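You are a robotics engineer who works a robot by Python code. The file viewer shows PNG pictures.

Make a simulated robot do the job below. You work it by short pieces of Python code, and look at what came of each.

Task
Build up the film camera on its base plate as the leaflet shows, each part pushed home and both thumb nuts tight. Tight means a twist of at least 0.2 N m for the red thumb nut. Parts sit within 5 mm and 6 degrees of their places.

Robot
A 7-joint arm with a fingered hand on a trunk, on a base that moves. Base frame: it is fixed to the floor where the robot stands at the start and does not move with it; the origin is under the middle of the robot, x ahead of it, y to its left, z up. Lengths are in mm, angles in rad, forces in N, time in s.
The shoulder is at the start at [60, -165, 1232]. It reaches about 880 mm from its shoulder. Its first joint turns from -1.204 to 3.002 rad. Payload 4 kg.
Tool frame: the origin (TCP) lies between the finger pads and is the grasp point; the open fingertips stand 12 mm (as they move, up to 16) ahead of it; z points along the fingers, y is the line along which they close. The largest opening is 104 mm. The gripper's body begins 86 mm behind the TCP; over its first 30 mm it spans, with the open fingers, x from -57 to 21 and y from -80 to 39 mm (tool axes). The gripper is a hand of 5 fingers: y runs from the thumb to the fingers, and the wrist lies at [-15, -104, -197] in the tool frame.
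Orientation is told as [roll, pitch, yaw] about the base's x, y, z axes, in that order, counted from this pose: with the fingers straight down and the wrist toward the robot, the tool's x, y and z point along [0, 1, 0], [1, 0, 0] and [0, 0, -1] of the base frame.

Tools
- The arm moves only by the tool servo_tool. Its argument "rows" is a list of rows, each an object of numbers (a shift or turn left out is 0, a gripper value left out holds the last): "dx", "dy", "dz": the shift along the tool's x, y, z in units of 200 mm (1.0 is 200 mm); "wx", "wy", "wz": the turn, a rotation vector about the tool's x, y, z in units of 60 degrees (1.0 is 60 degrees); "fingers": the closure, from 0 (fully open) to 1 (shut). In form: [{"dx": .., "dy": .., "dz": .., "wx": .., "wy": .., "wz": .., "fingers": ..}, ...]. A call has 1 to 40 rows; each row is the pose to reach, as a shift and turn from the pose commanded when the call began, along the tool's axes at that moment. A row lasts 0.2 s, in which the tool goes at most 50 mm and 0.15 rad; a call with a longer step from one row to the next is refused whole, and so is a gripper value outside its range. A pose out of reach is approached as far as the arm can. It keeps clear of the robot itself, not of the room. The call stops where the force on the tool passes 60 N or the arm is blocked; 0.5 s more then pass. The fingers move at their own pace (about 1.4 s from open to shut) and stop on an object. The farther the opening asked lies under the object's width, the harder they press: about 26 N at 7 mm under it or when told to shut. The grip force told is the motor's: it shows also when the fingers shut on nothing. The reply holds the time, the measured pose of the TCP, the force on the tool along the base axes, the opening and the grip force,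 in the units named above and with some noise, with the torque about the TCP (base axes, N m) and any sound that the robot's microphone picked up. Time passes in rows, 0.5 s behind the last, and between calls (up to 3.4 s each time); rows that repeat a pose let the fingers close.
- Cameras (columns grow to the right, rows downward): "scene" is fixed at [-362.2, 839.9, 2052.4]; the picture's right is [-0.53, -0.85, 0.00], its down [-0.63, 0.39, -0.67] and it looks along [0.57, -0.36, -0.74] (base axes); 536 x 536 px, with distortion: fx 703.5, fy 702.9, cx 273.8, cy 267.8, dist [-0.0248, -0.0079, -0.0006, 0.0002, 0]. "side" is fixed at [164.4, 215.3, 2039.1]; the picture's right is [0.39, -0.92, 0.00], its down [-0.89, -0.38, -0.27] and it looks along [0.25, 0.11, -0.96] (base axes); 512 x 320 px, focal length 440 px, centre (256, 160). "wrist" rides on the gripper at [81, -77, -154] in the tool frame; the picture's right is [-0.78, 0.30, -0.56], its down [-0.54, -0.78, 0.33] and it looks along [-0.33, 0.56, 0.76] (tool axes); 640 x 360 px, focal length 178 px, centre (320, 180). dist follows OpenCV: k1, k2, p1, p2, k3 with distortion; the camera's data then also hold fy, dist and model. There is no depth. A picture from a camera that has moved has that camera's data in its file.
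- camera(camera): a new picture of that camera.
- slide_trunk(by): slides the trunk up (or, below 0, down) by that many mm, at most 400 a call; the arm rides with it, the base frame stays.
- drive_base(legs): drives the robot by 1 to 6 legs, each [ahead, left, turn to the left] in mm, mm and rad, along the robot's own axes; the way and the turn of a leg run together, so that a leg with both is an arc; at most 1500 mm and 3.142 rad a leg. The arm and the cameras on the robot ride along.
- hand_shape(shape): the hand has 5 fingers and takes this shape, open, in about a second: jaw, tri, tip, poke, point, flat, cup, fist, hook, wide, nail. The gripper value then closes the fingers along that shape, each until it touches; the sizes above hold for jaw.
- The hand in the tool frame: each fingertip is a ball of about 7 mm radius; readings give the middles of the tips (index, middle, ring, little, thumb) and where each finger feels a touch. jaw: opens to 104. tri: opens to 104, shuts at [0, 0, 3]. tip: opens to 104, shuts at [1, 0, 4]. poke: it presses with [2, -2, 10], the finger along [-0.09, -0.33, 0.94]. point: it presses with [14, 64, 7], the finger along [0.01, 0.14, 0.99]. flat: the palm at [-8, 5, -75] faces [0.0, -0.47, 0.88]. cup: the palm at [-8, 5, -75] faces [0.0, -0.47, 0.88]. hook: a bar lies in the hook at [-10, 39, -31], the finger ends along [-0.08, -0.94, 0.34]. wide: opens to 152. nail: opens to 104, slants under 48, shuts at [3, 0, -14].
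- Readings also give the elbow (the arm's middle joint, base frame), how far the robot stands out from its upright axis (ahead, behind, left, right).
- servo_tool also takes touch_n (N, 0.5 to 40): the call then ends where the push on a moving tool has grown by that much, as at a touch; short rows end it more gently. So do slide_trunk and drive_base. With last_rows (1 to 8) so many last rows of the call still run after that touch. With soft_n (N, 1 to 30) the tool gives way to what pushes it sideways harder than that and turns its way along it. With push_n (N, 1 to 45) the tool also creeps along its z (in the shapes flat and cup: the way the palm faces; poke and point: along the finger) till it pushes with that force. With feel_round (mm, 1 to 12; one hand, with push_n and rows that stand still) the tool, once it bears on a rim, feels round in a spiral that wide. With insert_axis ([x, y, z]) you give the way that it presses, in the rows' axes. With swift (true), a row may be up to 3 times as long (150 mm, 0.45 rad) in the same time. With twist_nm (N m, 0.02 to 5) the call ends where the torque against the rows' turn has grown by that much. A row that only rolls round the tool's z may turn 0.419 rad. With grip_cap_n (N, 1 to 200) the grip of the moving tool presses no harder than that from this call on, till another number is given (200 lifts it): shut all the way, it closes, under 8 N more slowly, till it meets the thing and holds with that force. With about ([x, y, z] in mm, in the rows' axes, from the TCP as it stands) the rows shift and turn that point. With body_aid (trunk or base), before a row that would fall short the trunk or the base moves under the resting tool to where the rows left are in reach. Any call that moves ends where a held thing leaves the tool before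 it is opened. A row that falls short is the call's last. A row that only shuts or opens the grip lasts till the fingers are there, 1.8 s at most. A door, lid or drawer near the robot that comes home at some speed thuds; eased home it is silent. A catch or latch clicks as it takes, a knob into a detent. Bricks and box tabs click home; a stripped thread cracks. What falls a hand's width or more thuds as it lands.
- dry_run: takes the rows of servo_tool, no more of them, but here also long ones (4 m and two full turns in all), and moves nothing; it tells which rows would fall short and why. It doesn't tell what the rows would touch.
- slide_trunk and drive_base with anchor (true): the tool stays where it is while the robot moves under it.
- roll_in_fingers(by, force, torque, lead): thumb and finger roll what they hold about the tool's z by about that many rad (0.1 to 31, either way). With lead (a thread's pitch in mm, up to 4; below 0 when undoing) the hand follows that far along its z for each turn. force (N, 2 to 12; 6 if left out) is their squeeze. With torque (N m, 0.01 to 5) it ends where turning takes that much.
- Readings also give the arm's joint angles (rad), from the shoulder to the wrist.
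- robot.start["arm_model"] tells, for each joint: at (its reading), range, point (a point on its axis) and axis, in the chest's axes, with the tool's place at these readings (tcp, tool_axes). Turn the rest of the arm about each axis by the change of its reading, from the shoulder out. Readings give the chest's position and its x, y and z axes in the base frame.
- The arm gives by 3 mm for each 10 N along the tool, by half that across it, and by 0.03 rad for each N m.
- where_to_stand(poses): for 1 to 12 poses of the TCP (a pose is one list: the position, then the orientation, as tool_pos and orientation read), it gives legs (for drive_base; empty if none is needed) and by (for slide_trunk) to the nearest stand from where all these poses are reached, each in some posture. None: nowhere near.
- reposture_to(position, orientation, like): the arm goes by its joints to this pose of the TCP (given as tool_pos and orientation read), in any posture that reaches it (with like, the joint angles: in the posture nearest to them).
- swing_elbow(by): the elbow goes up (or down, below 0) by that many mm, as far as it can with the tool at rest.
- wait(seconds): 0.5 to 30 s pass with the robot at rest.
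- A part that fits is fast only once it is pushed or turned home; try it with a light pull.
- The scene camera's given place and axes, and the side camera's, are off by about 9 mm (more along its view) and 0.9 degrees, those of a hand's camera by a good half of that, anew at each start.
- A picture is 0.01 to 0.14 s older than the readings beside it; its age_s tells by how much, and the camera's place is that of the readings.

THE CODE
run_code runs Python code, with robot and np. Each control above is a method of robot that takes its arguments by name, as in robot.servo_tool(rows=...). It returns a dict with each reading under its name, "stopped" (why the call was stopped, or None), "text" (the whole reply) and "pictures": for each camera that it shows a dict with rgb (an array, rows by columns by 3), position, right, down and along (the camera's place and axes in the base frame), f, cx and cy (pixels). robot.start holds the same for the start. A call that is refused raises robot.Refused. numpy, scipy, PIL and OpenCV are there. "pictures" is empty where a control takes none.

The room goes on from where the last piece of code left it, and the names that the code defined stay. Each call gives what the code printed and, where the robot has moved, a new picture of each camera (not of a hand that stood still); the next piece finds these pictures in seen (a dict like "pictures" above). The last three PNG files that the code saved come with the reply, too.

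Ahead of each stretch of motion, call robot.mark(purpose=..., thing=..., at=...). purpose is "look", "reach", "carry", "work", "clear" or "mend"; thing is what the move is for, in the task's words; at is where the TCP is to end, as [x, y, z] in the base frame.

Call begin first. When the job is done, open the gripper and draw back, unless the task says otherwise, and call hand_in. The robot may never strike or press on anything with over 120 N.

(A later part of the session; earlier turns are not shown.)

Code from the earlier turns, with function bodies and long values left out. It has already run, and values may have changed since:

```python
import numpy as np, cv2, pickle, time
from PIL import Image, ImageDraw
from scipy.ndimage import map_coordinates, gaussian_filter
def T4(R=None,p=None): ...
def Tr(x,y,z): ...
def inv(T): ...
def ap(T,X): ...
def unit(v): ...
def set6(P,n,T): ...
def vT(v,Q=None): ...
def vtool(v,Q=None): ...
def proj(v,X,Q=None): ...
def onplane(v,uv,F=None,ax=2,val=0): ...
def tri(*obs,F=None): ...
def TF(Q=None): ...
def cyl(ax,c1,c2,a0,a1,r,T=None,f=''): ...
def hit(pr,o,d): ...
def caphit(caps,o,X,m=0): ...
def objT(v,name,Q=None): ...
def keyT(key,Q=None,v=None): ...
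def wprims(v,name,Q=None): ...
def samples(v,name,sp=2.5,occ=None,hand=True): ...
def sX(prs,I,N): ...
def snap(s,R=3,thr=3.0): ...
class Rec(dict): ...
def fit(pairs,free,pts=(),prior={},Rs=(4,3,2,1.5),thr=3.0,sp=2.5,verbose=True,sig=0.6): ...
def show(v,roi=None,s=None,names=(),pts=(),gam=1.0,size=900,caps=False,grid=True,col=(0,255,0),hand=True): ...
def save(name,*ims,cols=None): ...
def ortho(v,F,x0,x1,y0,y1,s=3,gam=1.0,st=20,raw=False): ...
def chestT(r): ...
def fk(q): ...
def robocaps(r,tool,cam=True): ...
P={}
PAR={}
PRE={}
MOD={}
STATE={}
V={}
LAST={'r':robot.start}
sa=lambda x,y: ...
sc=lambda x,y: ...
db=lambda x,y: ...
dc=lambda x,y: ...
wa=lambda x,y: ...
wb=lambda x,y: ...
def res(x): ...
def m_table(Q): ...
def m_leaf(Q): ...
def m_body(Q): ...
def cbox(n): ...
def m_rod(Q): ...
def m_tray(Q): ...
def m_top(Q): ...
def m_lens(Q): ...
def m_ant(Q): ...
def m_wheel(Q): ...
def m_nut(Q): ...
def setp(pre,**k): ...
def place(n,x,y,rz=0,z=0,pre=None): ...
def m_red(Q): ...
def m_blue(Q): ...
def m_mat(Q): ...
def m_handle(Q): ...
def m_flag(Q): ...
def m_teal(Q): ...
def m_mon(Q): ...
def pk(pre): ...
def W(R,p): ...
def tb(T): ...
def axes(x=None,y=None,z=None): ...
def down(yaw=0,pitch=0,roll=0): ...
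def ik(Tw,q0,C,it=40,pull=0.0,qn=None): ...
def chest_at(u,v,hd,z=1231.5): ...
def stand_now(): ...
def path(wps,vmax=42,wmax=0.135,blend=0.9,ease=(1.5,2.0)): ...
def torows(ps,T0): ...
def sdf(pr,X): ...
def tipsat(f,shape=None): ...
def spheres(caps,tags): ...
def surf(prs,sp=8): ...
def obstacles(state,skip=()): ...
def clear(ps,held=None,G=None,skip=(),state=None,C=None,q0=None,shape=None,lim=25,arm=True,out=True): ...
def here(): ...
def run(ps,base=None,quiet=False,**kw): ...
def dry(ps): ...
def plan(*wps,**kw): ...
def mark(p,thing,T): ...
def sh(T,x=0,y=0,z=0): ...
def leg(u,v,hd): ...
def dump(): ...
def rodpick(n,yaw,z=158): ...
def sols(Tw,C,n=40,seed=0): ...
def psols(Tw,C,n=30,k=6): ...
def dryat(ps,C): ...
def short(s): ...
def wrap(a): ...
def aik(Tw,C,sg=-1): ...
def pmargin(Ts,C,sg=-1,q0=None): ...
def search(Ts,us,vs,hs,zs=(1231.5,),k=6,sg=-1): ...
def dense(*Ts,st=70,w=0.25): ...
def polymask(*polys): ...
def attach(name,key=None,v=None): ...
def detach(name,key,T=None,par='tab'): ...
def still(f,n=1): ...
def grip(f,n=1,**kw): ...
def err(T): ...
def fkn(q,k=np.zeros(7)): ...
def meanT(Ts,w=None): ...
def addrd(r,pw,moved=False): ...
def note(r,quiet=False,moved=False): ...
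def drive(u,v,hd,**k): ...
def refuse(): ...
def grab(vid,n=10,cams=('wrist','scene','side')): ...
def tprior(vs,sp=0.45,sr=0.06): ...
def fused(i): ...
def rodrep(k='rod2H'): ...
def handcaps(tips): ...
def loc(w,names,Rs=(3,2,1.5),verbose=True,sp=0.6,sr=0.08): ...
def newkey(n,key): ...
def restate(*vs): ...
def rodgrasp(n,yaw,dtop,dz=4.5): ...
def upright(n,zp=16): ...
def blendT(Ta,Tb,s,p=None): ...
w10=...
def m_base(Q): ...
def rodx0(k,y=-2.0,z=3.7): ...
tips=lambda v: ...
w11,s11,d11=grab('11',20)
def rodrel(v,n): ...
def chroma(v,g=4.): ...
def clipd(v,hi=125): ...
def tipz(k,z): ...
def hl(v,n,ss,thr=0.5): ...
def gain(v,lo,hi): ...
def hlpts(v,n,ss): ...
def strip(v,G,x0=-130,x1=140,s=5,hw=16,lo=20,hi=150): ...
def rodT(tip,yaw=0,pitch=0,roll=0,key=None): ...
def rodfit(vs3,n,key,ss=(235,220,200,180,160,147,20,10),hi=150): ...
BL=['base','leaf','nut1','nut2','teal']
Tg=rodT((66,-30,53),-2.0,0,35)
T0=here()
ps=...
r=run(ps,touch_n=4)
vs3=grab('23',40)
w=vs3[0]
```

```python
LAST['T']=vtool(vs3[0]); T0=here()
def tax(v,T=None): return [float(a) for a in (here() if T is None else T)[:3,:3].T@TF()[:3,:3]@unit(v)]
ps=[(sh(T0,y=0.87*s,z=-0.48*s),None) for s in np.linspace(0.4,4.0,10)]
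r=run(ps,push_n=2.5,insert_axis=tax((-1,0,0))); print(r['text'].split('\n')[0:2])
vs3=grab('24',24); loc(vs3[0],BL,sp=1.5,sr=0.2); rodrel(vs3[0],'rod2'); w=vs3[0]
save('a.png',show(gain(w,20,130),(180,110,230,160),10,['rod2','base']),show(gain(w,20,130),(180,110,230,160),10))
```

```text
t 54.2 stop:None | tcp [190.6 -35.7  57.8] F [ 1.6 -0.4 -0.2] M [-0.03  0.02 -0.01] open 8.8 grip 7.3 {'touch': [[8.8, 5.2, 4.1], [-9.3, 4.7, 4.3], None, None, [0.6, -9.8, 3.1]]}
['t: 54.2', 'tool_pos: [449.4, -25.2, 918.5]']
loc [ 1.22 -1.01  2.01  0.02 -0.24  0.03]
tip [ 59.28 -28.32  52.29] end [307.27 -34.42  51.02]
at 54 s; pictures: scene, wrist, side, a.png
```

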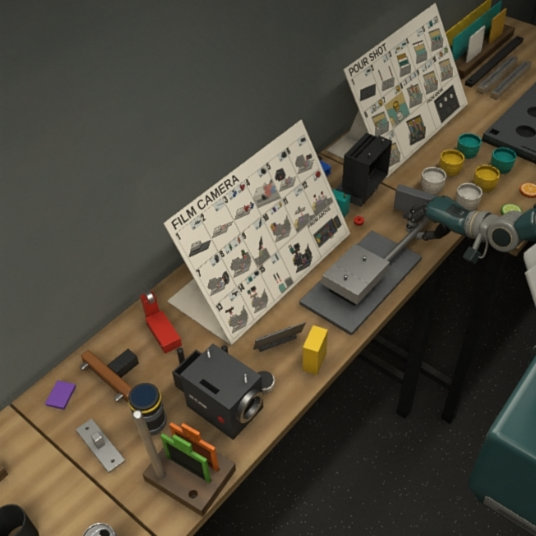

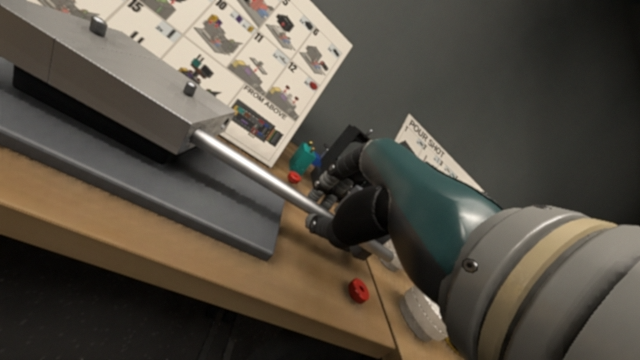

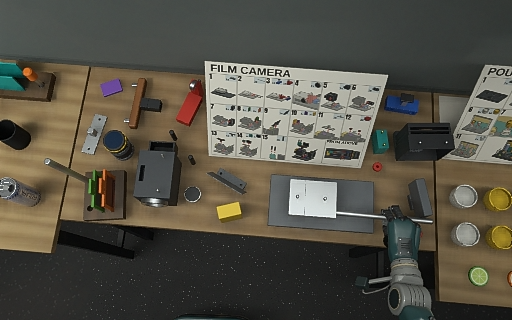

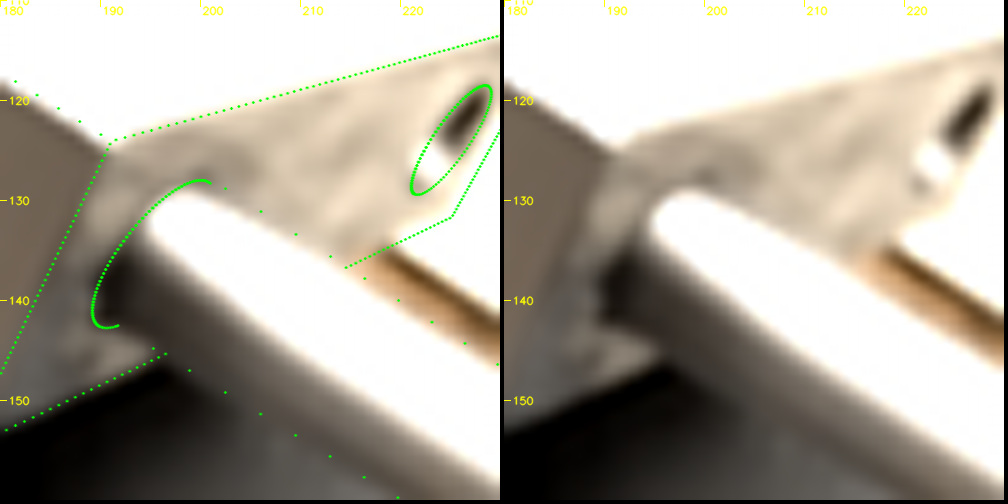

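```python
rodfit(vs3,'rod2','rod2H17'); LAST['T']=vtool(vs3[0]); T0=here()
r=run([(sh(T0,y=-1.0*min(i+1,3)/3),0.962) for i in range(8)],push_n=7,insert_axis=tax((-1,0,0)),grip_cap_n=16)
vs3=grab('25',16); loc(vs3[0],BL,sp=1.5,sr=0.2); rodrel(vs3[0],'rod2'); w=vs3[0]
save('a.png',show(gain(w,20,200),(170,100,400,280),4,['rod2','base']),show(vs3[2],(320,180,440,240),5,['rod2','base','mon'],gam=0.8))
```

```text
top [-120.03   -4.38    1.32] dir [1.   0.02 0.02] at x=0 [ 0.   -1.87  3.96] tip [127.92   0.81   6.77]
tip [ 60.33 -29.25  52.2 ] end [308.34 -33.79  50.5 ]
hl res [ 0.02  0.01 -0.04 -0.    0.09 -0.1   0.05 -0.03] bias -0.59
t 61.1 stop:None | tcp [145.4 -36.5  58.1] F [ 5.1  3.5 -0.1] M [ 0.01  0.01 -0.02] open 7.4 grip 11.8 {'mean force': [4.07, -3.52, -0.29], 'touch': [[9.1, 6.5, 4.1], [-7.1, 5.8, 3.8], None, None, [-0.7, -9.3, 2.5]]}
loc [ 0.37 -0.27  1.93  0.06 -0.08  0.04]
tip [ 15.97 -29.41  52.87] end [263.99 -33.92  51.24]
at 61 s; pictures: scene, wrist, side, a.png
```

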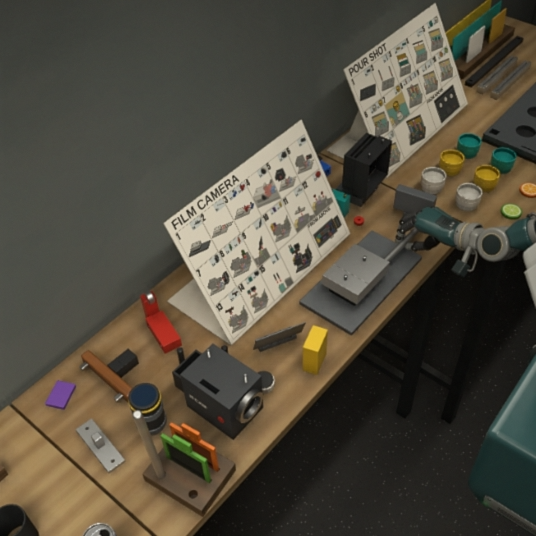

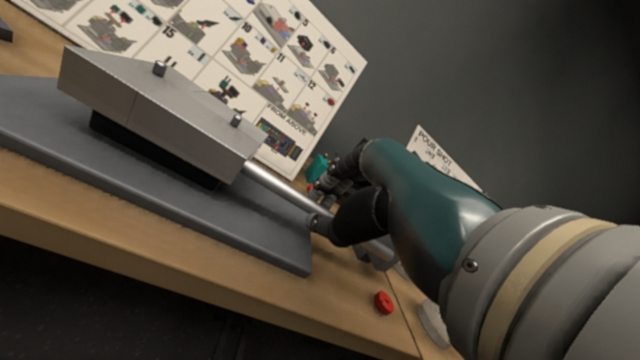

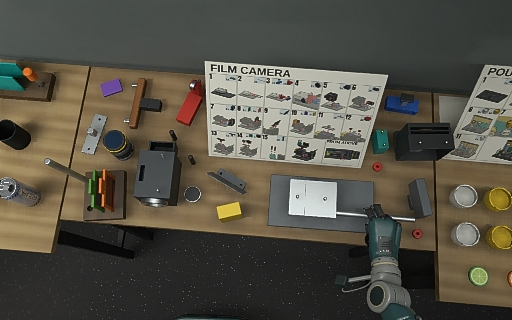

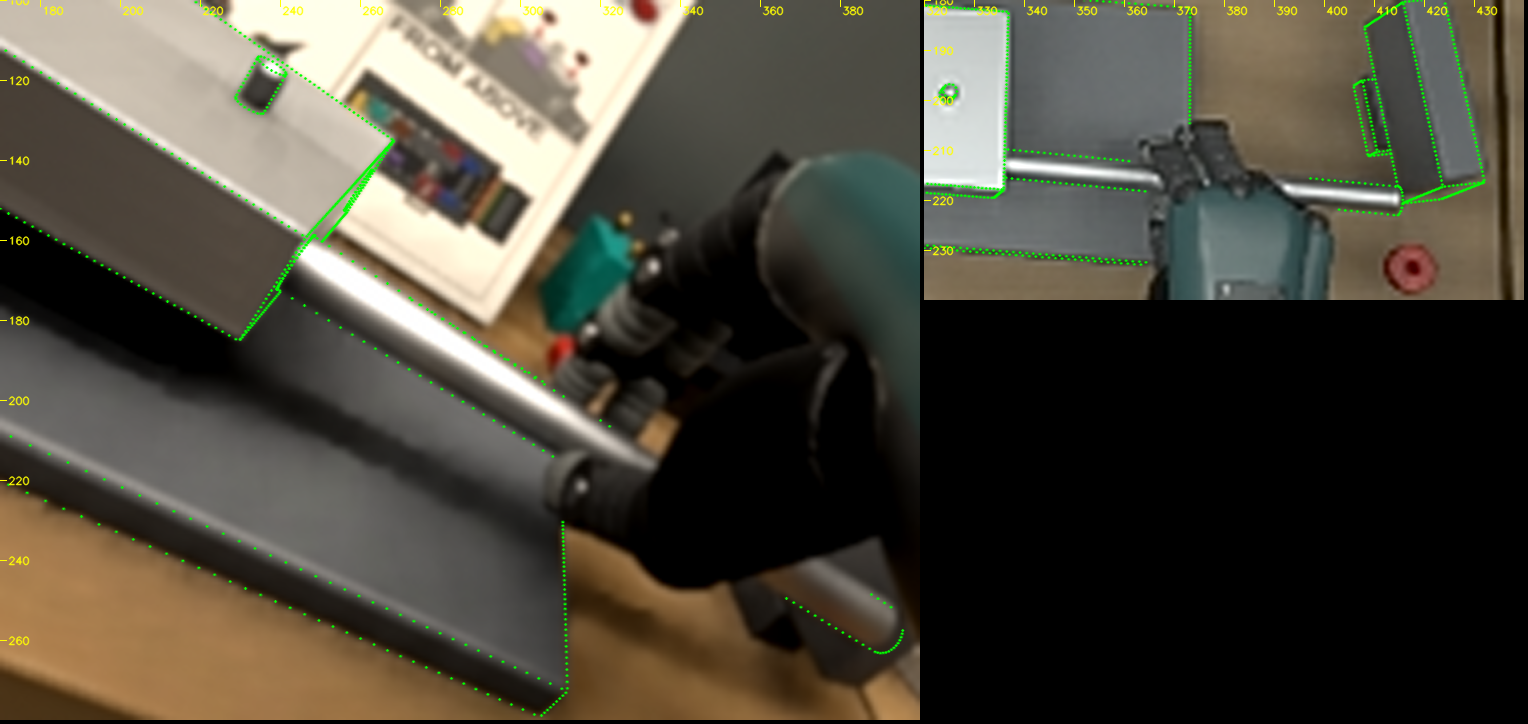

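```python
LAST['T']=vtool(vs3[0]); T0=here()
ps=[(sh(T0,x=-x,y=y,z=0.3),None) for x,y in((0.5,1.2),(3,2.2),(8,2.2),(13,2.2),(18,2.2),(23,2.2),(28,2.2),(32,2.2),(35,2.2),(37,2.2),(39,2.2),(41,2.2),(43,2.2))]
r=run(ps,touch_n=7)
vs3=grab('26',12); loc(vs3[0],BL,sp=1.5,sr=0.2); rodrel(vs3[0],'rod2'); w=vs3[0]; print(r['text'])
save('a.png',show(gain(w,20,200),(170,100,400,280),4,['rod2','base']),show(vs3[2],(280,170,440,240),5,['rod2','base','mon'],gam=0.8))
```

```text
t 64.0 stop:stopped in row 12: the force on the tool changed by as much as was asked; the commanded pose now lies on the row's line, as far along as the tool got | tcp [111.3 -35.1  57.7] F [4.2 0.4 0.6] M [-0.01 -0.05 -0.02] open 7.3 grip 12.8 {'touch': [[8.8, 5.0, 4.0], [-9.4, 5.2, 3.9], None, None, [0.3, -8.7, 3.5]], 'stopped in row 12': "the force on the tool changed by as much as was asked; the commanded pose now lies on the row's line, as far along as the tool got"}
loc [ 0.16  0.44  1.39 -0.01  0.01  0.09]
tip [-17.88 -27.16  53.19] end [230.12 -32.83  51.88]
t: 64.0
tool_pos: [425.5, 50.2, 918.6]
orientation: [0.013, -0.611, 0.32]
force: [1.7, -3.9, 0.6]
ft_torque: [-0.05, -0.01, -0.02]
opening: 7.3
grasp_force: 12.8
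shape: tri
fingertips: [[8.8, 10.0, 4.2], [-8.6, 9.7, 4.2], [-25.2, -3.2, -66.5], [-37.0, -5.4, -70.6], [0.0, -14.4, 3.7]]
touch: [[8.8, 5.0, 4.0], [-9.4, 5.2, 3.9], -, -, [0.3, -8.7, 3.5]]
joint angles: [0.318, 1.63, -0.995, 1.957, 2.335, 0.513, -0.777]
elbow: [46.7, -186.5, 1218.7]
joints allow a turn about the tool's z of: [0.524, -0.349]
trunk travel left (down, up): [-707.0, 203.0]
robot x, y, heading: [-191.1, 258.5, 0.357]
stands out: [536.0, 240.0, 240.0, 574.0]
chest position: [-190.7, 257.4, 1212.2]
chest axes: [[0.9382, 0.3461, -0.0011], [-0.3461, 0.9382, 0.0048], [0.0027, -0.0041, 1.0]]
stopped in row 12: the force on the tool changed by as much as was asked; the commanded pose now lies on the row's line, as far along as the tool got
at 64 s; pictures: scene, wrist, side, a.png
```

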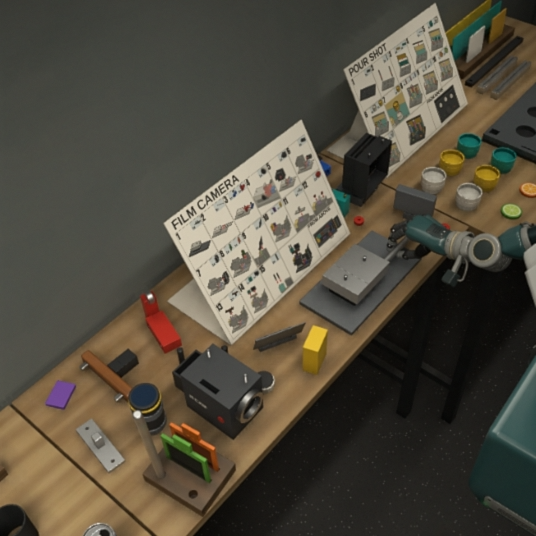

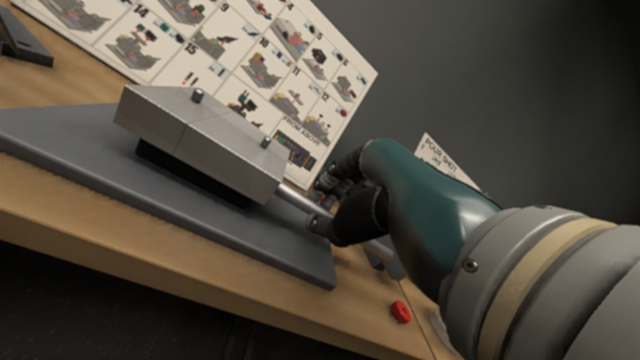

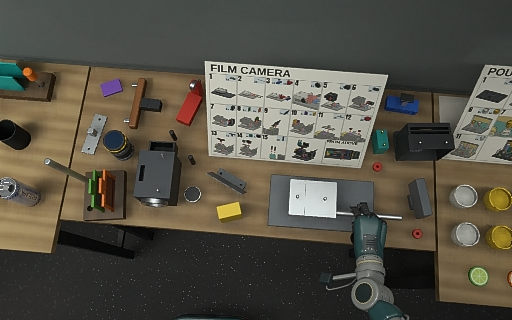

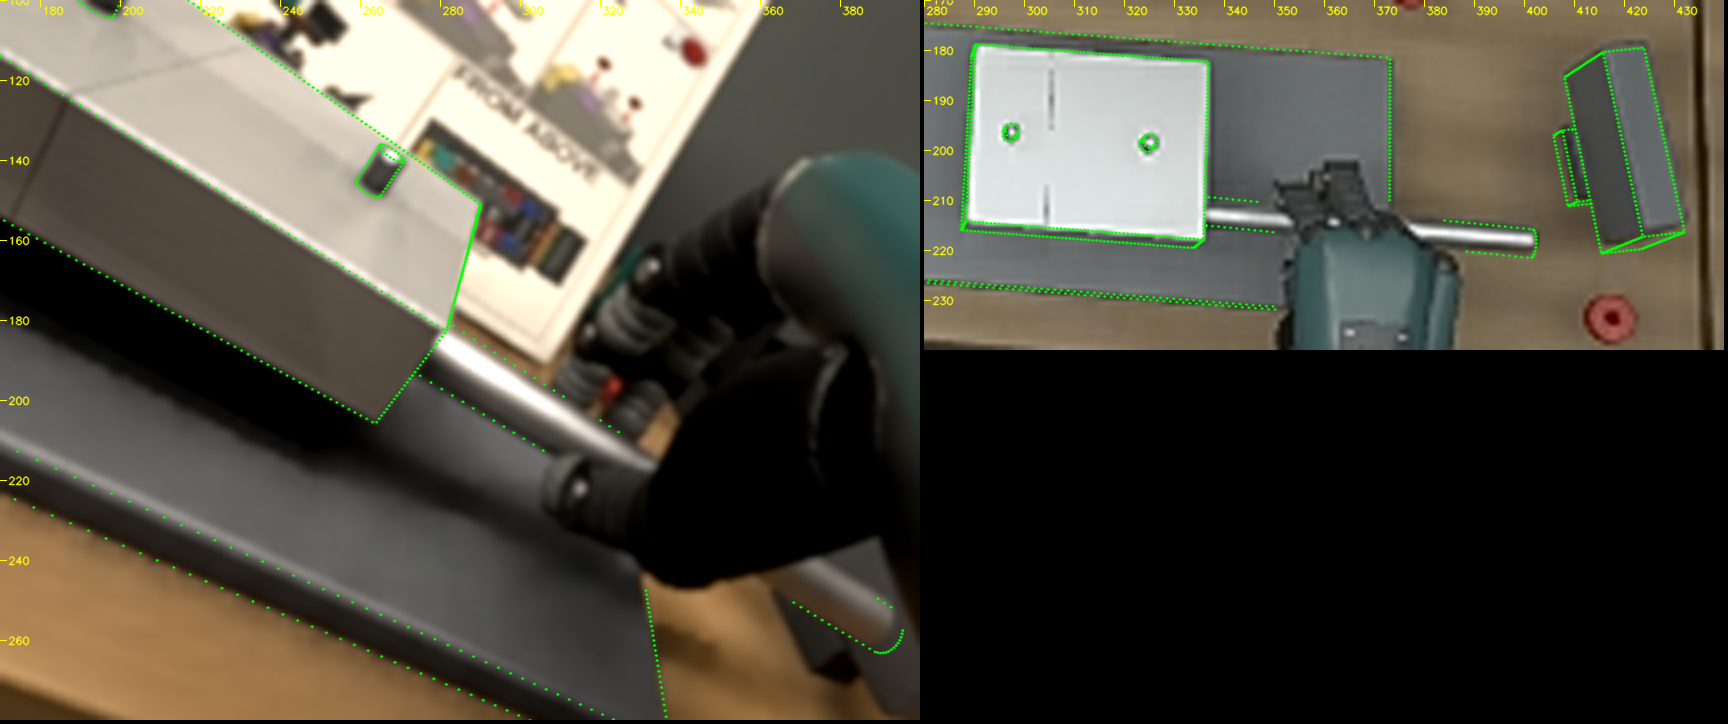

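```python
B=objT(STATE,'base'); print(onplane(w,[(186.5,124),(173,153)],B,1,-46.15))
LAST['T']=vtool(w); T0=here()
r=run([(sh(T0,x=-x),1.0) for x in(0,1,2,3,4,5,6)],touch_n=10,grip_cap_n=18); print([l for l in r['text'].split('\n') if 'sound' in l or 'click' in l])
vs3=grab('27',12); loc(vs3[0],BL,sp=1.5,sr=0.2); rodrel(vs3[0],'rod2'); w=vs3[0]
save('a.png',show(gain(w,20,200),(260,160,400,280),4,['rod2','base']),show(vs3[2],(280,170,440,240),5,['rod2','base','mon'],gam=0.8))
```

```text
[[-19.88 -46.15  67.38]
 [-19.81 -46.15  40.4 ]]
t 65.6 stop:None | tcp [109.4 -34.3  59.1] F [10.1  1.1 -0.2] M [-0.   -0.04 -0.05] open 7.5 grip 18.0 {'touch': [[7.7, 6.0, 3.9], [-9.6, 4.5, 4.4], None, None, [-1.0, -9.2, 2.6]]}
[]
loc [-0.53 -1.36  2.21  0.16  0.01 -0.03]
tip [-19.04 -27.7   52.41] end [228.97 -32.73  52.05]
at 66 s; pictures: scene, wrist, side, a.png
```

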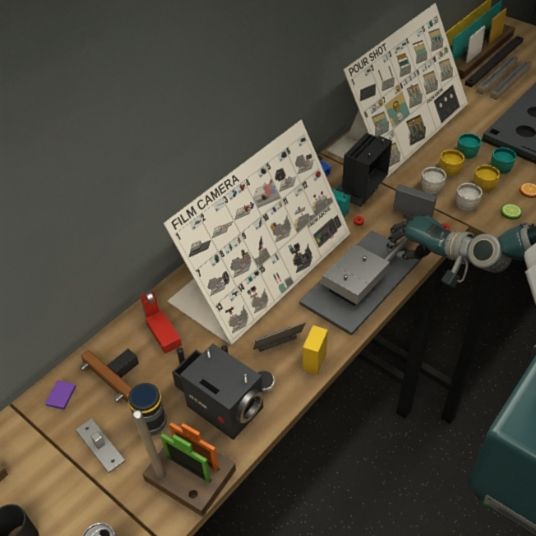

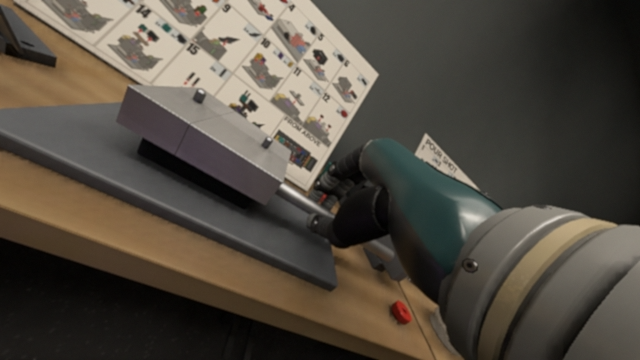

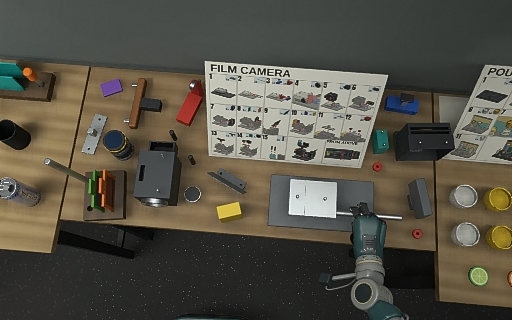

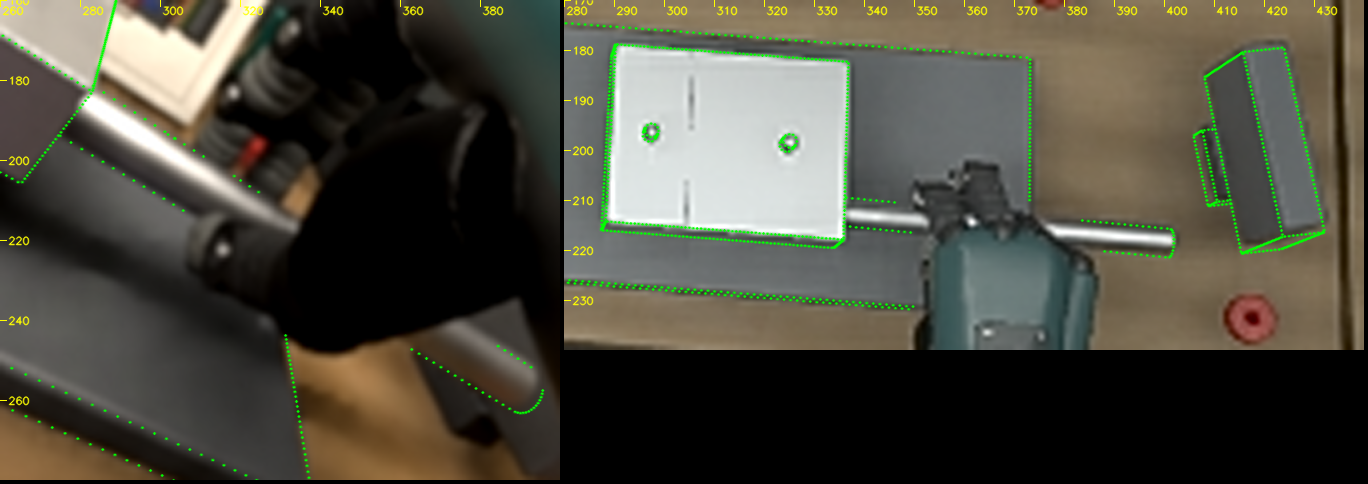

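```python
LAST['T']=vtool(w); T0=here()
r=run([(sh(T0,x=x),None) for x in(3,6,8,9,9,9)])
vs3=grab('28',8); loc(vs3[0],BL,sp=1.5,sr=0.2); rodrel(vs3[0],'rod2')
def endpx(v,y=-30):
    B=objT(STATE,'base'); xs=np.arange(215,250,.25); uv=proj(v,ap(B,np.c_[xs,0*xs+y,0*xs+60])); g=map_coordinates(v['img'].astype(np.float32)[...,2],[uv[:,1]-.5,uv[:,0]-.5],order=1); return xs[np.where(g>(g.max()+g.min())/2)[0].max()]
print([endpx(V['si'+k]) for k in('26','27','28')])
```

```text
t 67.1 stop:None | tcp [114.2 -34.8  58.3] F [-1.2 -0.7 -0.1] M [ 0.   -0.02  0.04] open 7.5 grip 18.6 {'mean force': [-0.23, 0.19, -0.33], 'touch': [[9.1, 5.8, 3.5], [-10.1, 5.1, 4.6], None, None, [-0.1, -8.7, 2.9]]}
loc [ 1.52 -0.39  2.19  0.01 -0.09 -0.1 ]
tip [-16.4  -28.48  52.71] end [231.64 -31.58  51.3 ]
[np.float64(228.5), np.float64(228.5), np.float64(229.0)]
at 67 s; pictures: scene, wrist, side
```

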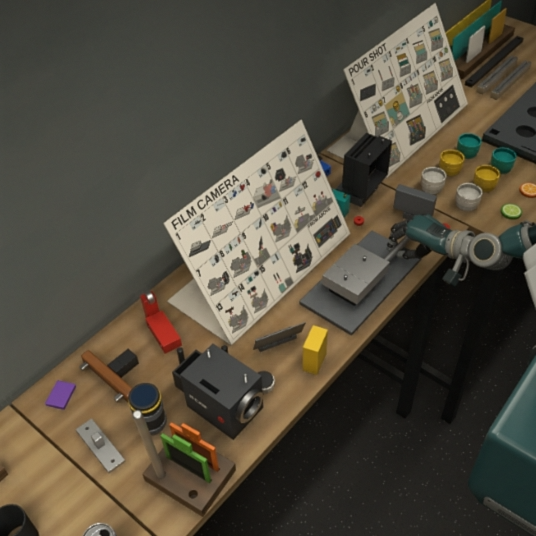

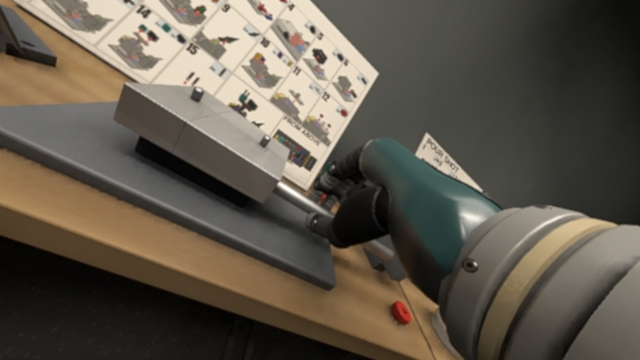

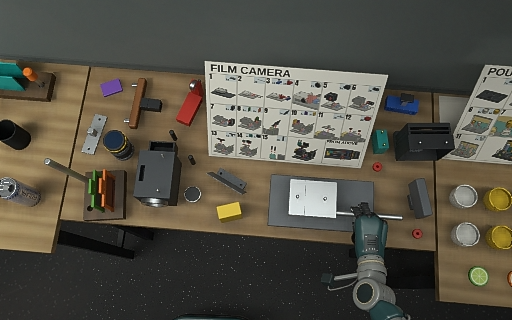

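```python
T0=here(); r=run([(sh(T0,x=x),None) for x in(2,4,4,4)])
a,=grab('29',1,('side',)); print(endpx(a))
T0=here(); r=run([(sh(T0,x=-x),None) for x in(3,6,8,10,12,14,16,18)],touch_n=15); print(r['text'])
a,=grab('30',1,('side',)); print(endpx(a))
```

```text
t 68.0 stop:None | tcp [118.5 -35.7  58.1] F [-1.1  0.9  0. ] M [ 0.04 -0.01  0.04] open 7.5 grip 17.8 {'mean force': [0.31, 1.34, -0.36], 'touch': [[8.8, 6.1, 3.9], [-9.8, 6.4, 4.9], None, None, [-0.5, -8.7, 3.4]]}
233.25
t 70.4 stop:stopped in row 8: the force on the tool changed by as much as was asked; the commanded pose now lies on the row's line, as far along as the tool got | tcp [109.1 -34.6  57.7] F [ 5.5  1.1 -1. ] M [-0.02  0.01  0.02] open 7.4 grip 17.7 {'touch': [[9.2, 5.5, 3.4], [-9.3, 5.6, 2.0], None, None, [-2.2, -10.1, 3.3]], 'stopped in row 8': "the force on the tool changed by as much as was asked; the commanded pose now lies on the row's line, as far along as the tool got"}
t: 70.4
tool_pos: [425.2, 52.0, 919.1]
orientation: [0.009, -0.612, 0.322]
force: [2.8, -4.9, -1.0]
ft_torque: [0.0, 0.02, 0.02]
opening: 7.4
grasp_force: 17.7
shape: tri
fingertips: [[8.9, 9.3, 4.1], [-9.6, 10.1, 4.3], [-25.2, -3.2, -66.5], [-37.0, -5.4, -70.6], [-1.5, -13.9, 2.3]]
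touch: [[9.2, 5.5, 3.4], [-9.3, 5.6, 2.0], -, -, [-2.2, -10.1, 3.3]]
joint angles: [0.312, 1.625, -0.986, 1.962, 2.354, 0.518, -0.803]
elbow: [46.3, -189.8, 1216.3]
joints allow a turn about the tool's z of: [0.524, -0.349]
trunk travel left (down, up): [-707.0, 203.0]
robot x, y, heading: [-191.1, 258.5, 0.355]
stands out: [536.0, 240.0, 240.0, 574.0]
chest position: [-188.9, 255.5, 1211.4]
chest axes: [[0.9383, 0.3459, -0.0012], [-0.3459, 0.9383, 0.0052], [0.0029, -0.0044, 1.0]]
stopped in row 8: the force on the tool changed by as much as was asked; the commanded pose now lies on the row's line, as far along as the tool got
228.5
at 70 s; pictures: scene, wrist, side
```

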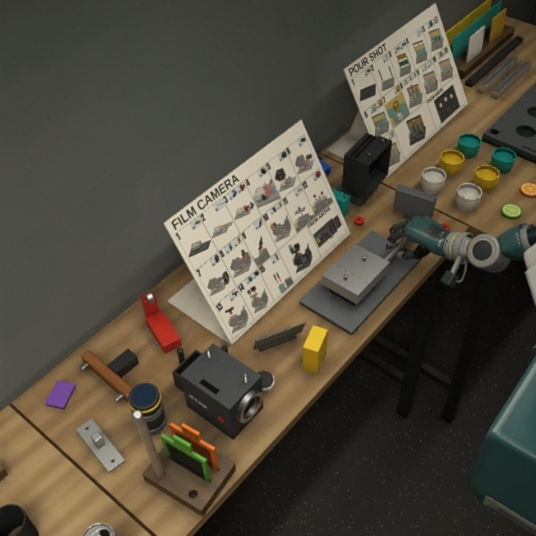

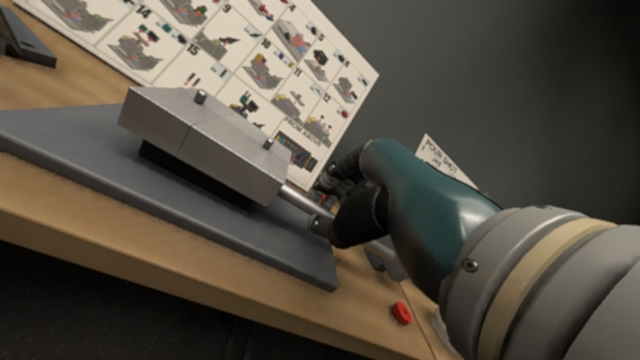

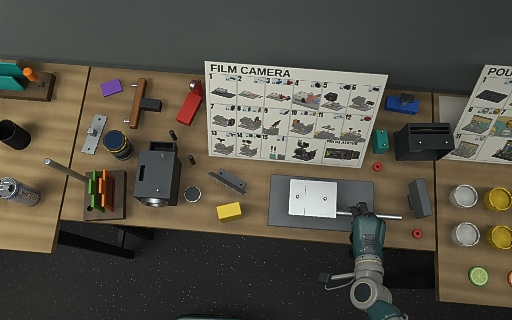

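```python
def leaf(ids,x0,x1,y0,y1,s,p=3):
    F=objT(STATE,'leaf'); acc=0; ws=0; ref=None
    xs=x0+(np.arange(int((x1-x0)*s))+.5)/s; ys=y1-(np.arange(int((y1-y0)*s))+.5)/s; X=ap(F,np.stack(np.broadcast_arrays(xs[None],ys[:,None],0.),-1)); L=[]
    for k in ids:
        v=V[k]; uv=proj(v,X); H,Wd=v['img'].shape[:2]; o=vT(v)[:3,3]
        ok=(uv[...,0]>2)&(uv[...,0]<Wd-2)&(uv[...,1]>2)&(uv[...,1]<H-2)&((X-o)@vT(v)[:3,2]>10)
        Xs=X[::6,::6].reshape(-1,3); d=Xs-o; Ln=np.linalg.norm(d,axis=1); occ=caphit(v['caps'],o,Xs,4)
        for n in v['state']:
            if n in MOD and n!='leaf':
                for pr in wprims(v,n): occ|=hit((pr[0],pr[1],pr[2]+2,''),o,d/Ln[:,None])[0]<Ln-1
        ok&=cv2.resize((~occ).reshape(X[::6,::6].shape[:2]).astype(np.uint8),X.shape[1::-1],interpolation=cv2.INTER_NEAREST)>0
        if v.get('mask') is not None: ok&=~v['mask'][np.clip(uv[...,1],0,H-1).astype(int),np.clip(uv[...,0],0,Wd-1).astype(int)]
        if ok.mean()<0.02: continue
        gy,gx=np.gradient(uv,axis=(0,1)); res=np.abs(gx[...,0]*gy[...,1]-gx[...,1]*gy[...,0])*s*s
        im=ortho(v,F,x0,x1,y0,y1,s,raw=True); im=im*(225/np.percentile(im[ok],80,axis=0)); L.append((im,ok*np.minimum(res,3)**p))
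    W_=sum(w for im,w in L)+1e-12; m=sum(im*w[...,None] for im,w in L)/W_[...,None]
    print('px/mm',np.round(np.percentile(np.max([w for im,w in L],0),[10,50,90])**(0.5/p),2))
    m=m+1.2*(m-gaussian_filter(m,(s*1.2,s*1.2,0))); return np.clip(m,0,255).astype(np.uint8)
ids=[k for k in V if k.startswith('wr') and k not in('wr1',)]+['sc1']
Image.fromarray(leaf(ids,205,421,0,185,6)).save('a.png'); Image.fromarray(leaf(ids,0,421,0,300,3.5)).save('b.png')
```

```text
px/mm [0.6  0.77 0.97]
px/mm [0.44 0.6  0.93]
at 70 s; pictures: a.png, b.png
```

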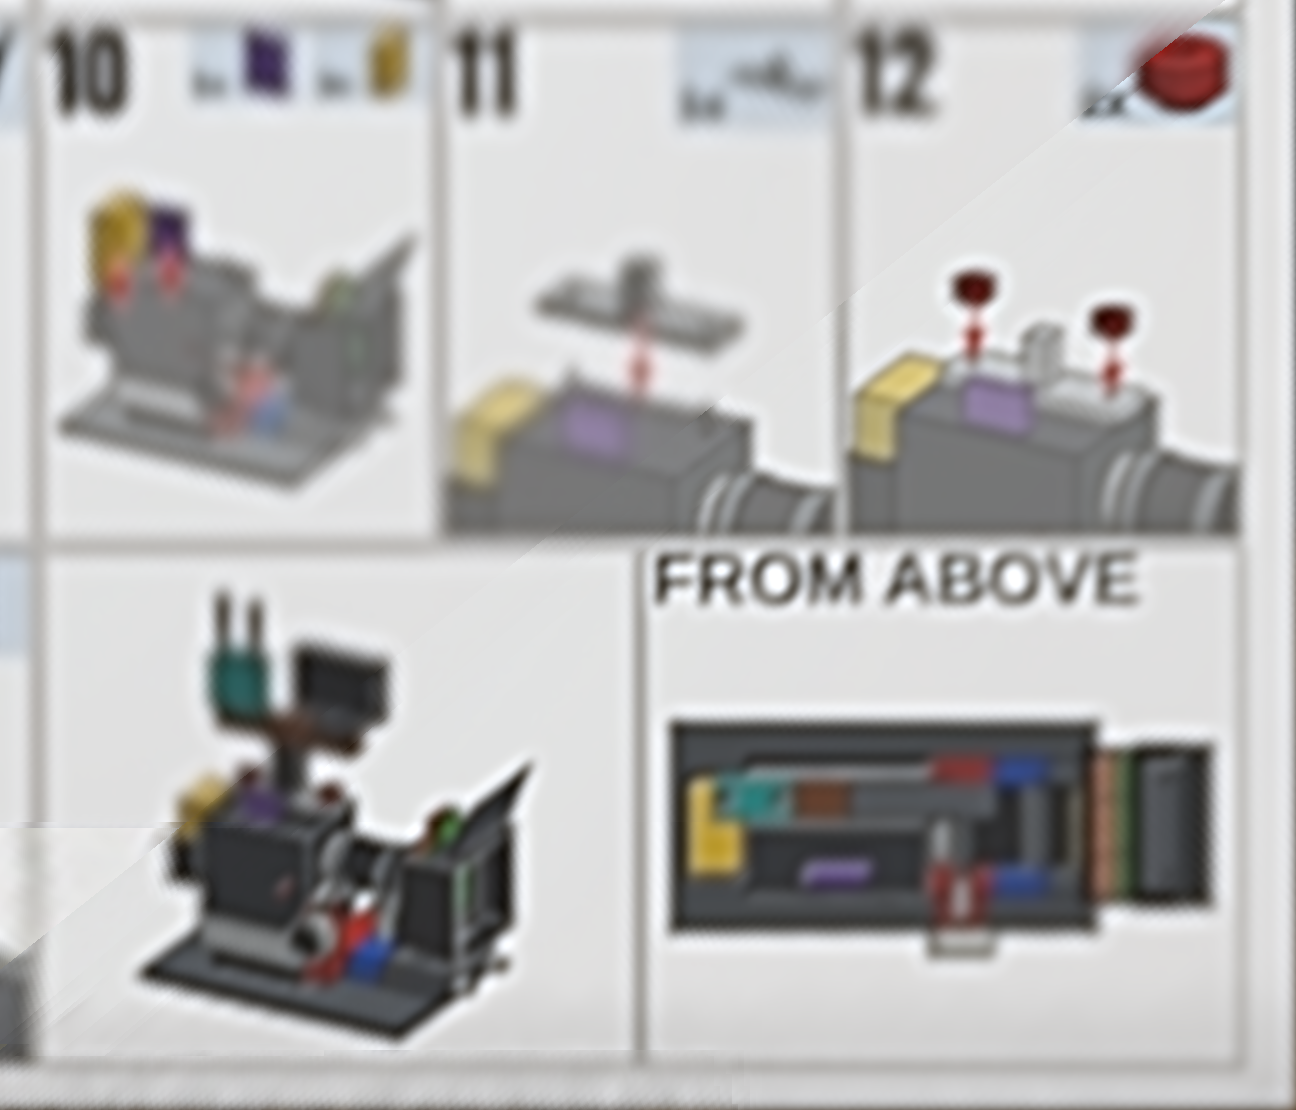

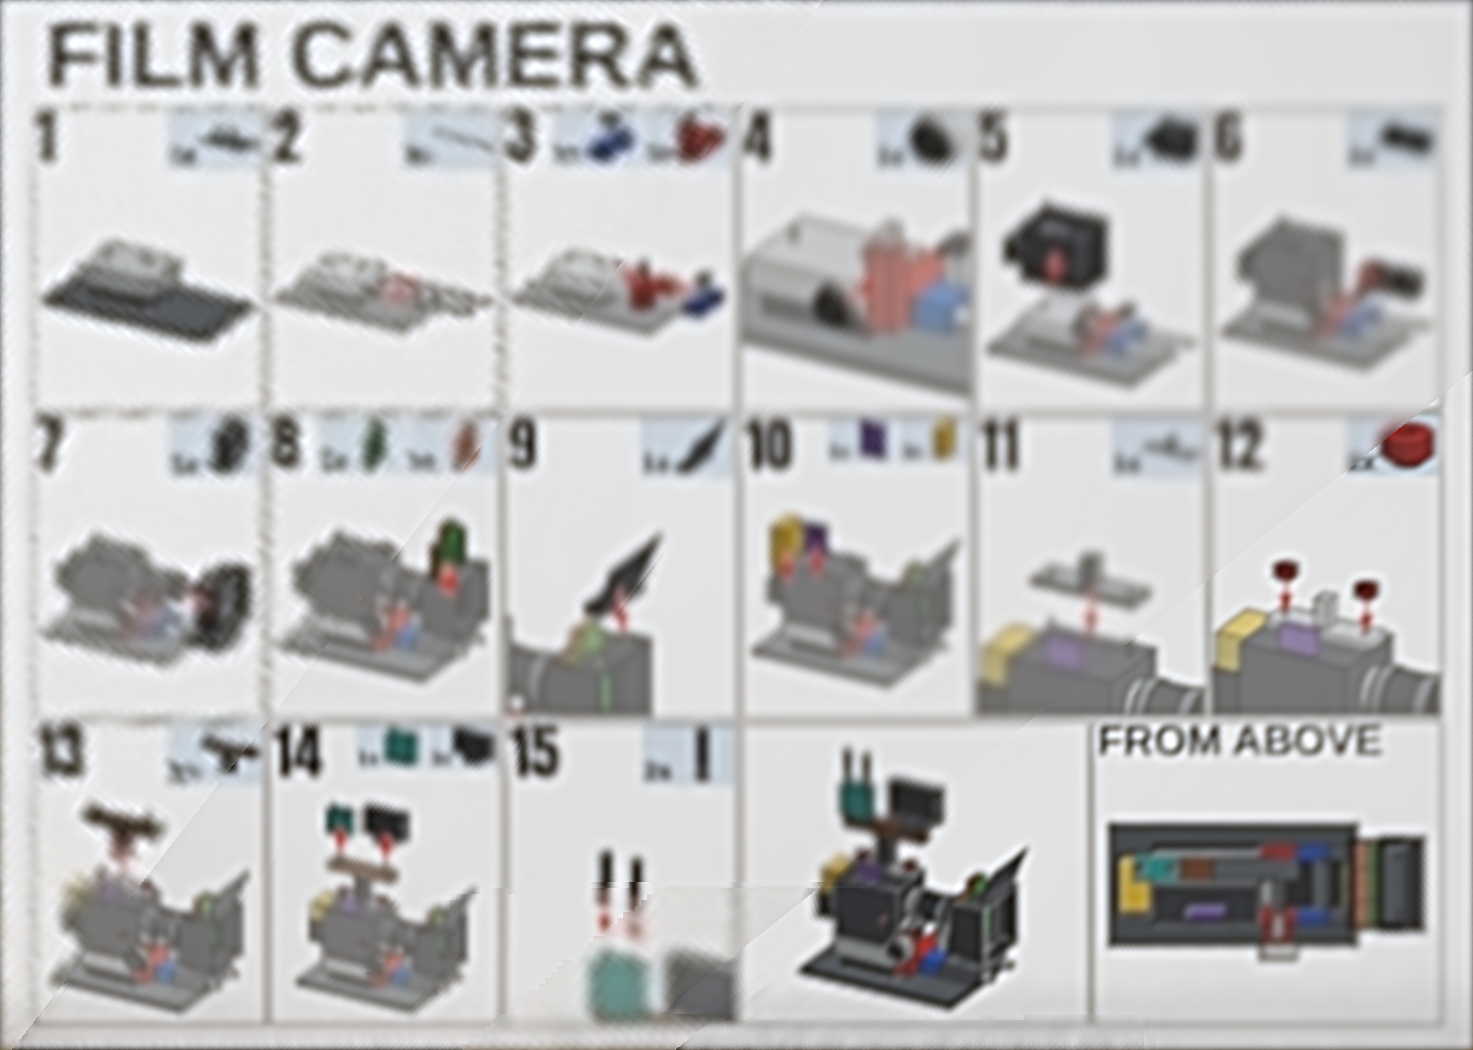

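```python
def fin(n,R,p,par='@base',key=None):
    key=key or n+'F'; PAR[key]=par; PRE.pop(key,None); set6(P,key,T4(R,p)); STATE[n]=key
P['rod.l']=249
fin('rod2',np.eye(3),(229.5,-30,52.6))
fop=lambda w: 1-w/104
def topgrasp(n,yaw,p,pitch=0,roll=0): return objT(STATE,n)@T4(down(yaw,pitch,roll),p)
Tm_=topgrasp('mon',0,(0,0,62)); print(tb(Tm_))
Tset=W(down(90),(-150,12,62.5))
T0=here()
ps=[(T0,0.8),(T0,0.66)]+path([(T0,.62),(T0@Tr(0,0,-45),.6,20),(blendT(T0,Tm_,0.7,(235,-15,135)),.55),(sh(Tm_,z=35),.55)])
clear(ps,lim=20); C=chestT(LAST['r']); print(pmargin([T for T,f in ps],C,sg=1,q0=np.array(LAST['r']['joint angles'])),pmargin([T for T,f in ps],C,sg=-1))
ps2=path([(Tm_,.85),(sh(Tm_,z=75),.85),(W(down(5),(60,-10,190)),.85),(sh(Tset,z=90),.85),(Tset,.85)])
clear(ps2,'mon',G=inv(Tm_)@objT(STATE,'mon'),arm=False,lim=30)
for sg in(-1,1): print(sg,pmargin([T for T,f in ps2],C,sg))
dry(ps[2::3]+[ps[-1]]+ps2[::3]+[ps2[-1]]);
```

```text
[[ -0.19   0.98   0.   281.44]
 [  0.98   0.19   0.    17.1 ]
 [  0.     0.    -1.    62.  ]
 [  0.     0.     0.     1.  ]]
clear(18): rod2 2(thumb@0), mon 20(idx@16) | ik err 0.745, margins [0.2  0.   1.57 0.42 0.   1.1  1.16], qend [-0.95  2.3   0.15  1.24  1.59 -0.91  1.74]
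-9.0 0.42308104972036453
clear(28): table* 0(HELD@27), flag* 6(HELD@26), flag 6(idx@27), yel* 22(HELD@27), base* 23(HELD@26), yel 24(idx@27), nut2* 28(HELD@0)
-1 0.5920645704339034
1 -9.0
dry: row 4, 5, 6, 7, 8, 9, 10, 11, 12, 17, 18 (row 4: joint 2, 5 at its end (1 is at the shoulder); short by 37.0 mm and 0.279 rad; another posture of the arm reaches the last pose; with body_aid the robot looks for a place from which the rows are in reach)
at 70 s; pictures: scene, wrist, side
```

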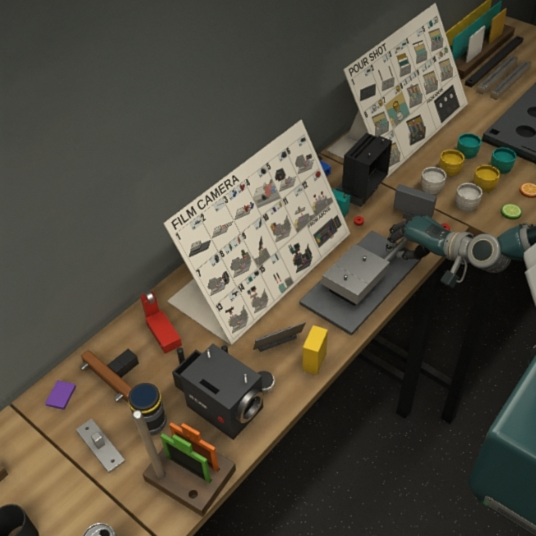

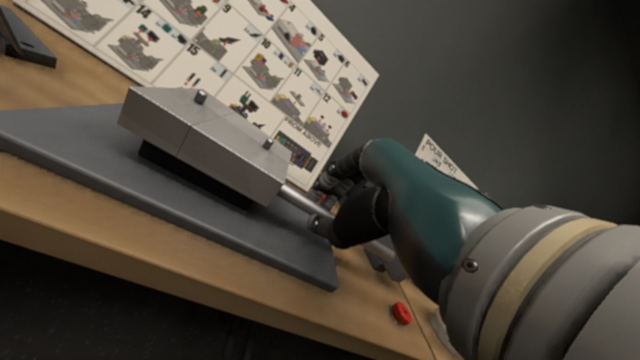

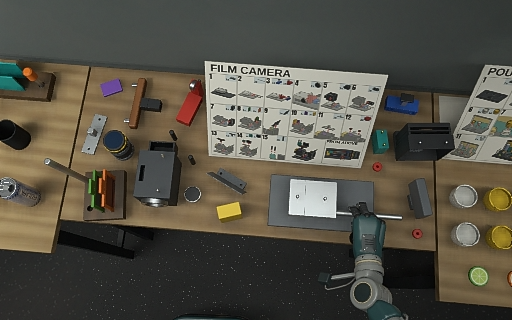

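```python
def sub(ps,k=2): return ps[k-1::k]+([ps[-1]] if len(ps)%k else [])
def dryq(ps,k=2):
    p=sub(ps,k)
    while len(p)>40: k+=1; p=sub(ps,k)
    s=robot.dry_run(rows=torows(p,here())).get('would fall short'); return short(s)
cands={}
for nm,mid in [('a',[W(down(5,22),(175,-60,105)),W(down(-5,-5),(225,-25,125))]),('b',[W(down(10,25),(165,-60,105)),W(down(5,0),(215,-30,125))]),('c',[W(down(0,15),(160,-55,108)),W(down(-20,-10),(230,-20,125))])]:
    ps=[(T0,0.8),(T0,0.66)]+path([(T0,.62),(T0@Tr(0,0,-40),.6,20)]+[(m,.55) for m in mid]+[(sh(Tm_,z=40),.55),(Tm_,.6,14)])
    cands[nm]=ps; print(nm,len(ps),dryq(ps+ps2)); clear(ps,lim=20)
```

```text
a 24 26:joint 1, 5 at its end  17.0/0.0
clear(24): rod2 2(thumb@0), mon 9(idx@23) | ik err 0.001, margins [0.1  0.1  1.57 0.49 0.32 1.12 1.21], qend [-1.05  2.3   0.19  1.22  1.56 -0.87  1.79]
b 25 OK
clear(25): rod2 2(thumb@0), mon 9(idx@24) | ik err 0.001, margins [0.1  0.26 1.54 0.49 0.5  1.12 1.21], qend [-1.05  2.3   0.19  1.22  1.56 -0.87  1.79]
c 24 26:joint 1, 5 at its end  17.0/0.0
clear(24): rod2 2(thumb@0), mon 9(idx@23) | ik err 0.001, margins [0.1  0.23 1.58 0.47 0.28 1.12 1.21], qend [-1.05  2.3   0.18  1.22  1.56 -0.86  1.79]
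at 70 s; pictures: scene, wrist, side
```

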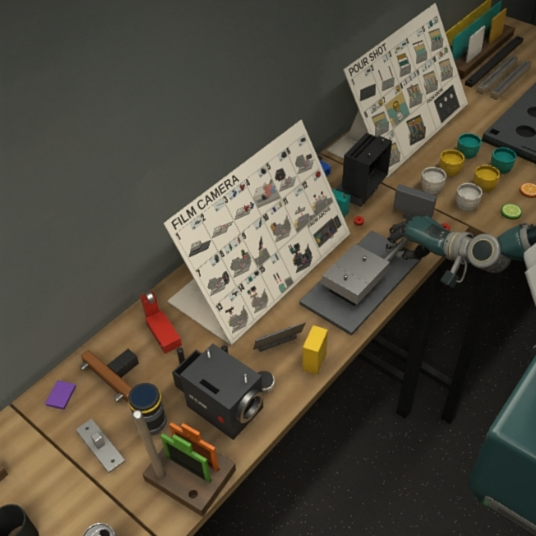

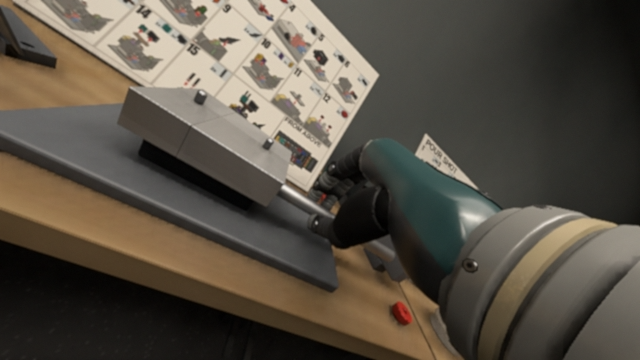

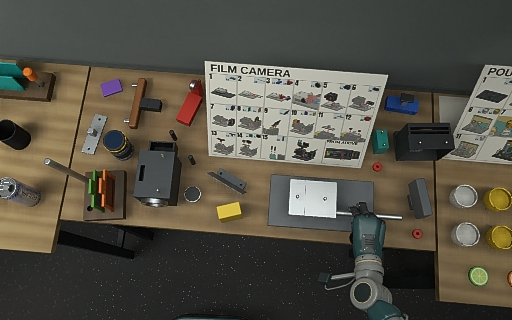

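```python
T0=sh(here(),x=-3); Tg=sh(Tm_,z=35)
ps=[(T0,0.8),(T0,0.66)]+path([(T0,.62),(T0@Tr(0,0,-40),.6,20),(W(down(10,25),(165,-60,105)),.55),(W(down(5,0),(215,-30,125)),.55),(Tg,.55)])
mark('reach','monitor',Tm_)
r=run(ps,base=T0); print(r['joint angles']); err(Tg)
vs3=grab('31',16); w=vs3[0]; loc(w,['base','mon','nut1','nut2','teal','table','rod2'],Rs=(5,3,2,1.5),sp=1.5,sr=0.2); err(Tg); print(endpx(vs3[2]))
save('a.png',show(w,(0,0,460,330),3,['base','mon','nut1','nut2','teal','mat','blue','rod2'],gam=0.6))
```

```text
t 77.5 stop:None | tcp [281.7  18.   96.8] F [0.9 0.3 0.2] M [ 0.02 -0.02 -0.03] open 44.6 grip 0.1 
[0.972, 1.114, -0.812, 1.232, 0.635, -1.559, 1.386]
err tool axes [0.79 0.46 0.21] [ 0.66  0.37 -0.38]
loc [ 0.86 -0.61  0.31 -0.05  0.16  0.3 ]
err tool axes [ 1.65 -0.16  0.5 ] [ 0.61  0.53 -0.08]
223.5
at 78 s; pictures: scene, wrist, side, a.png
```

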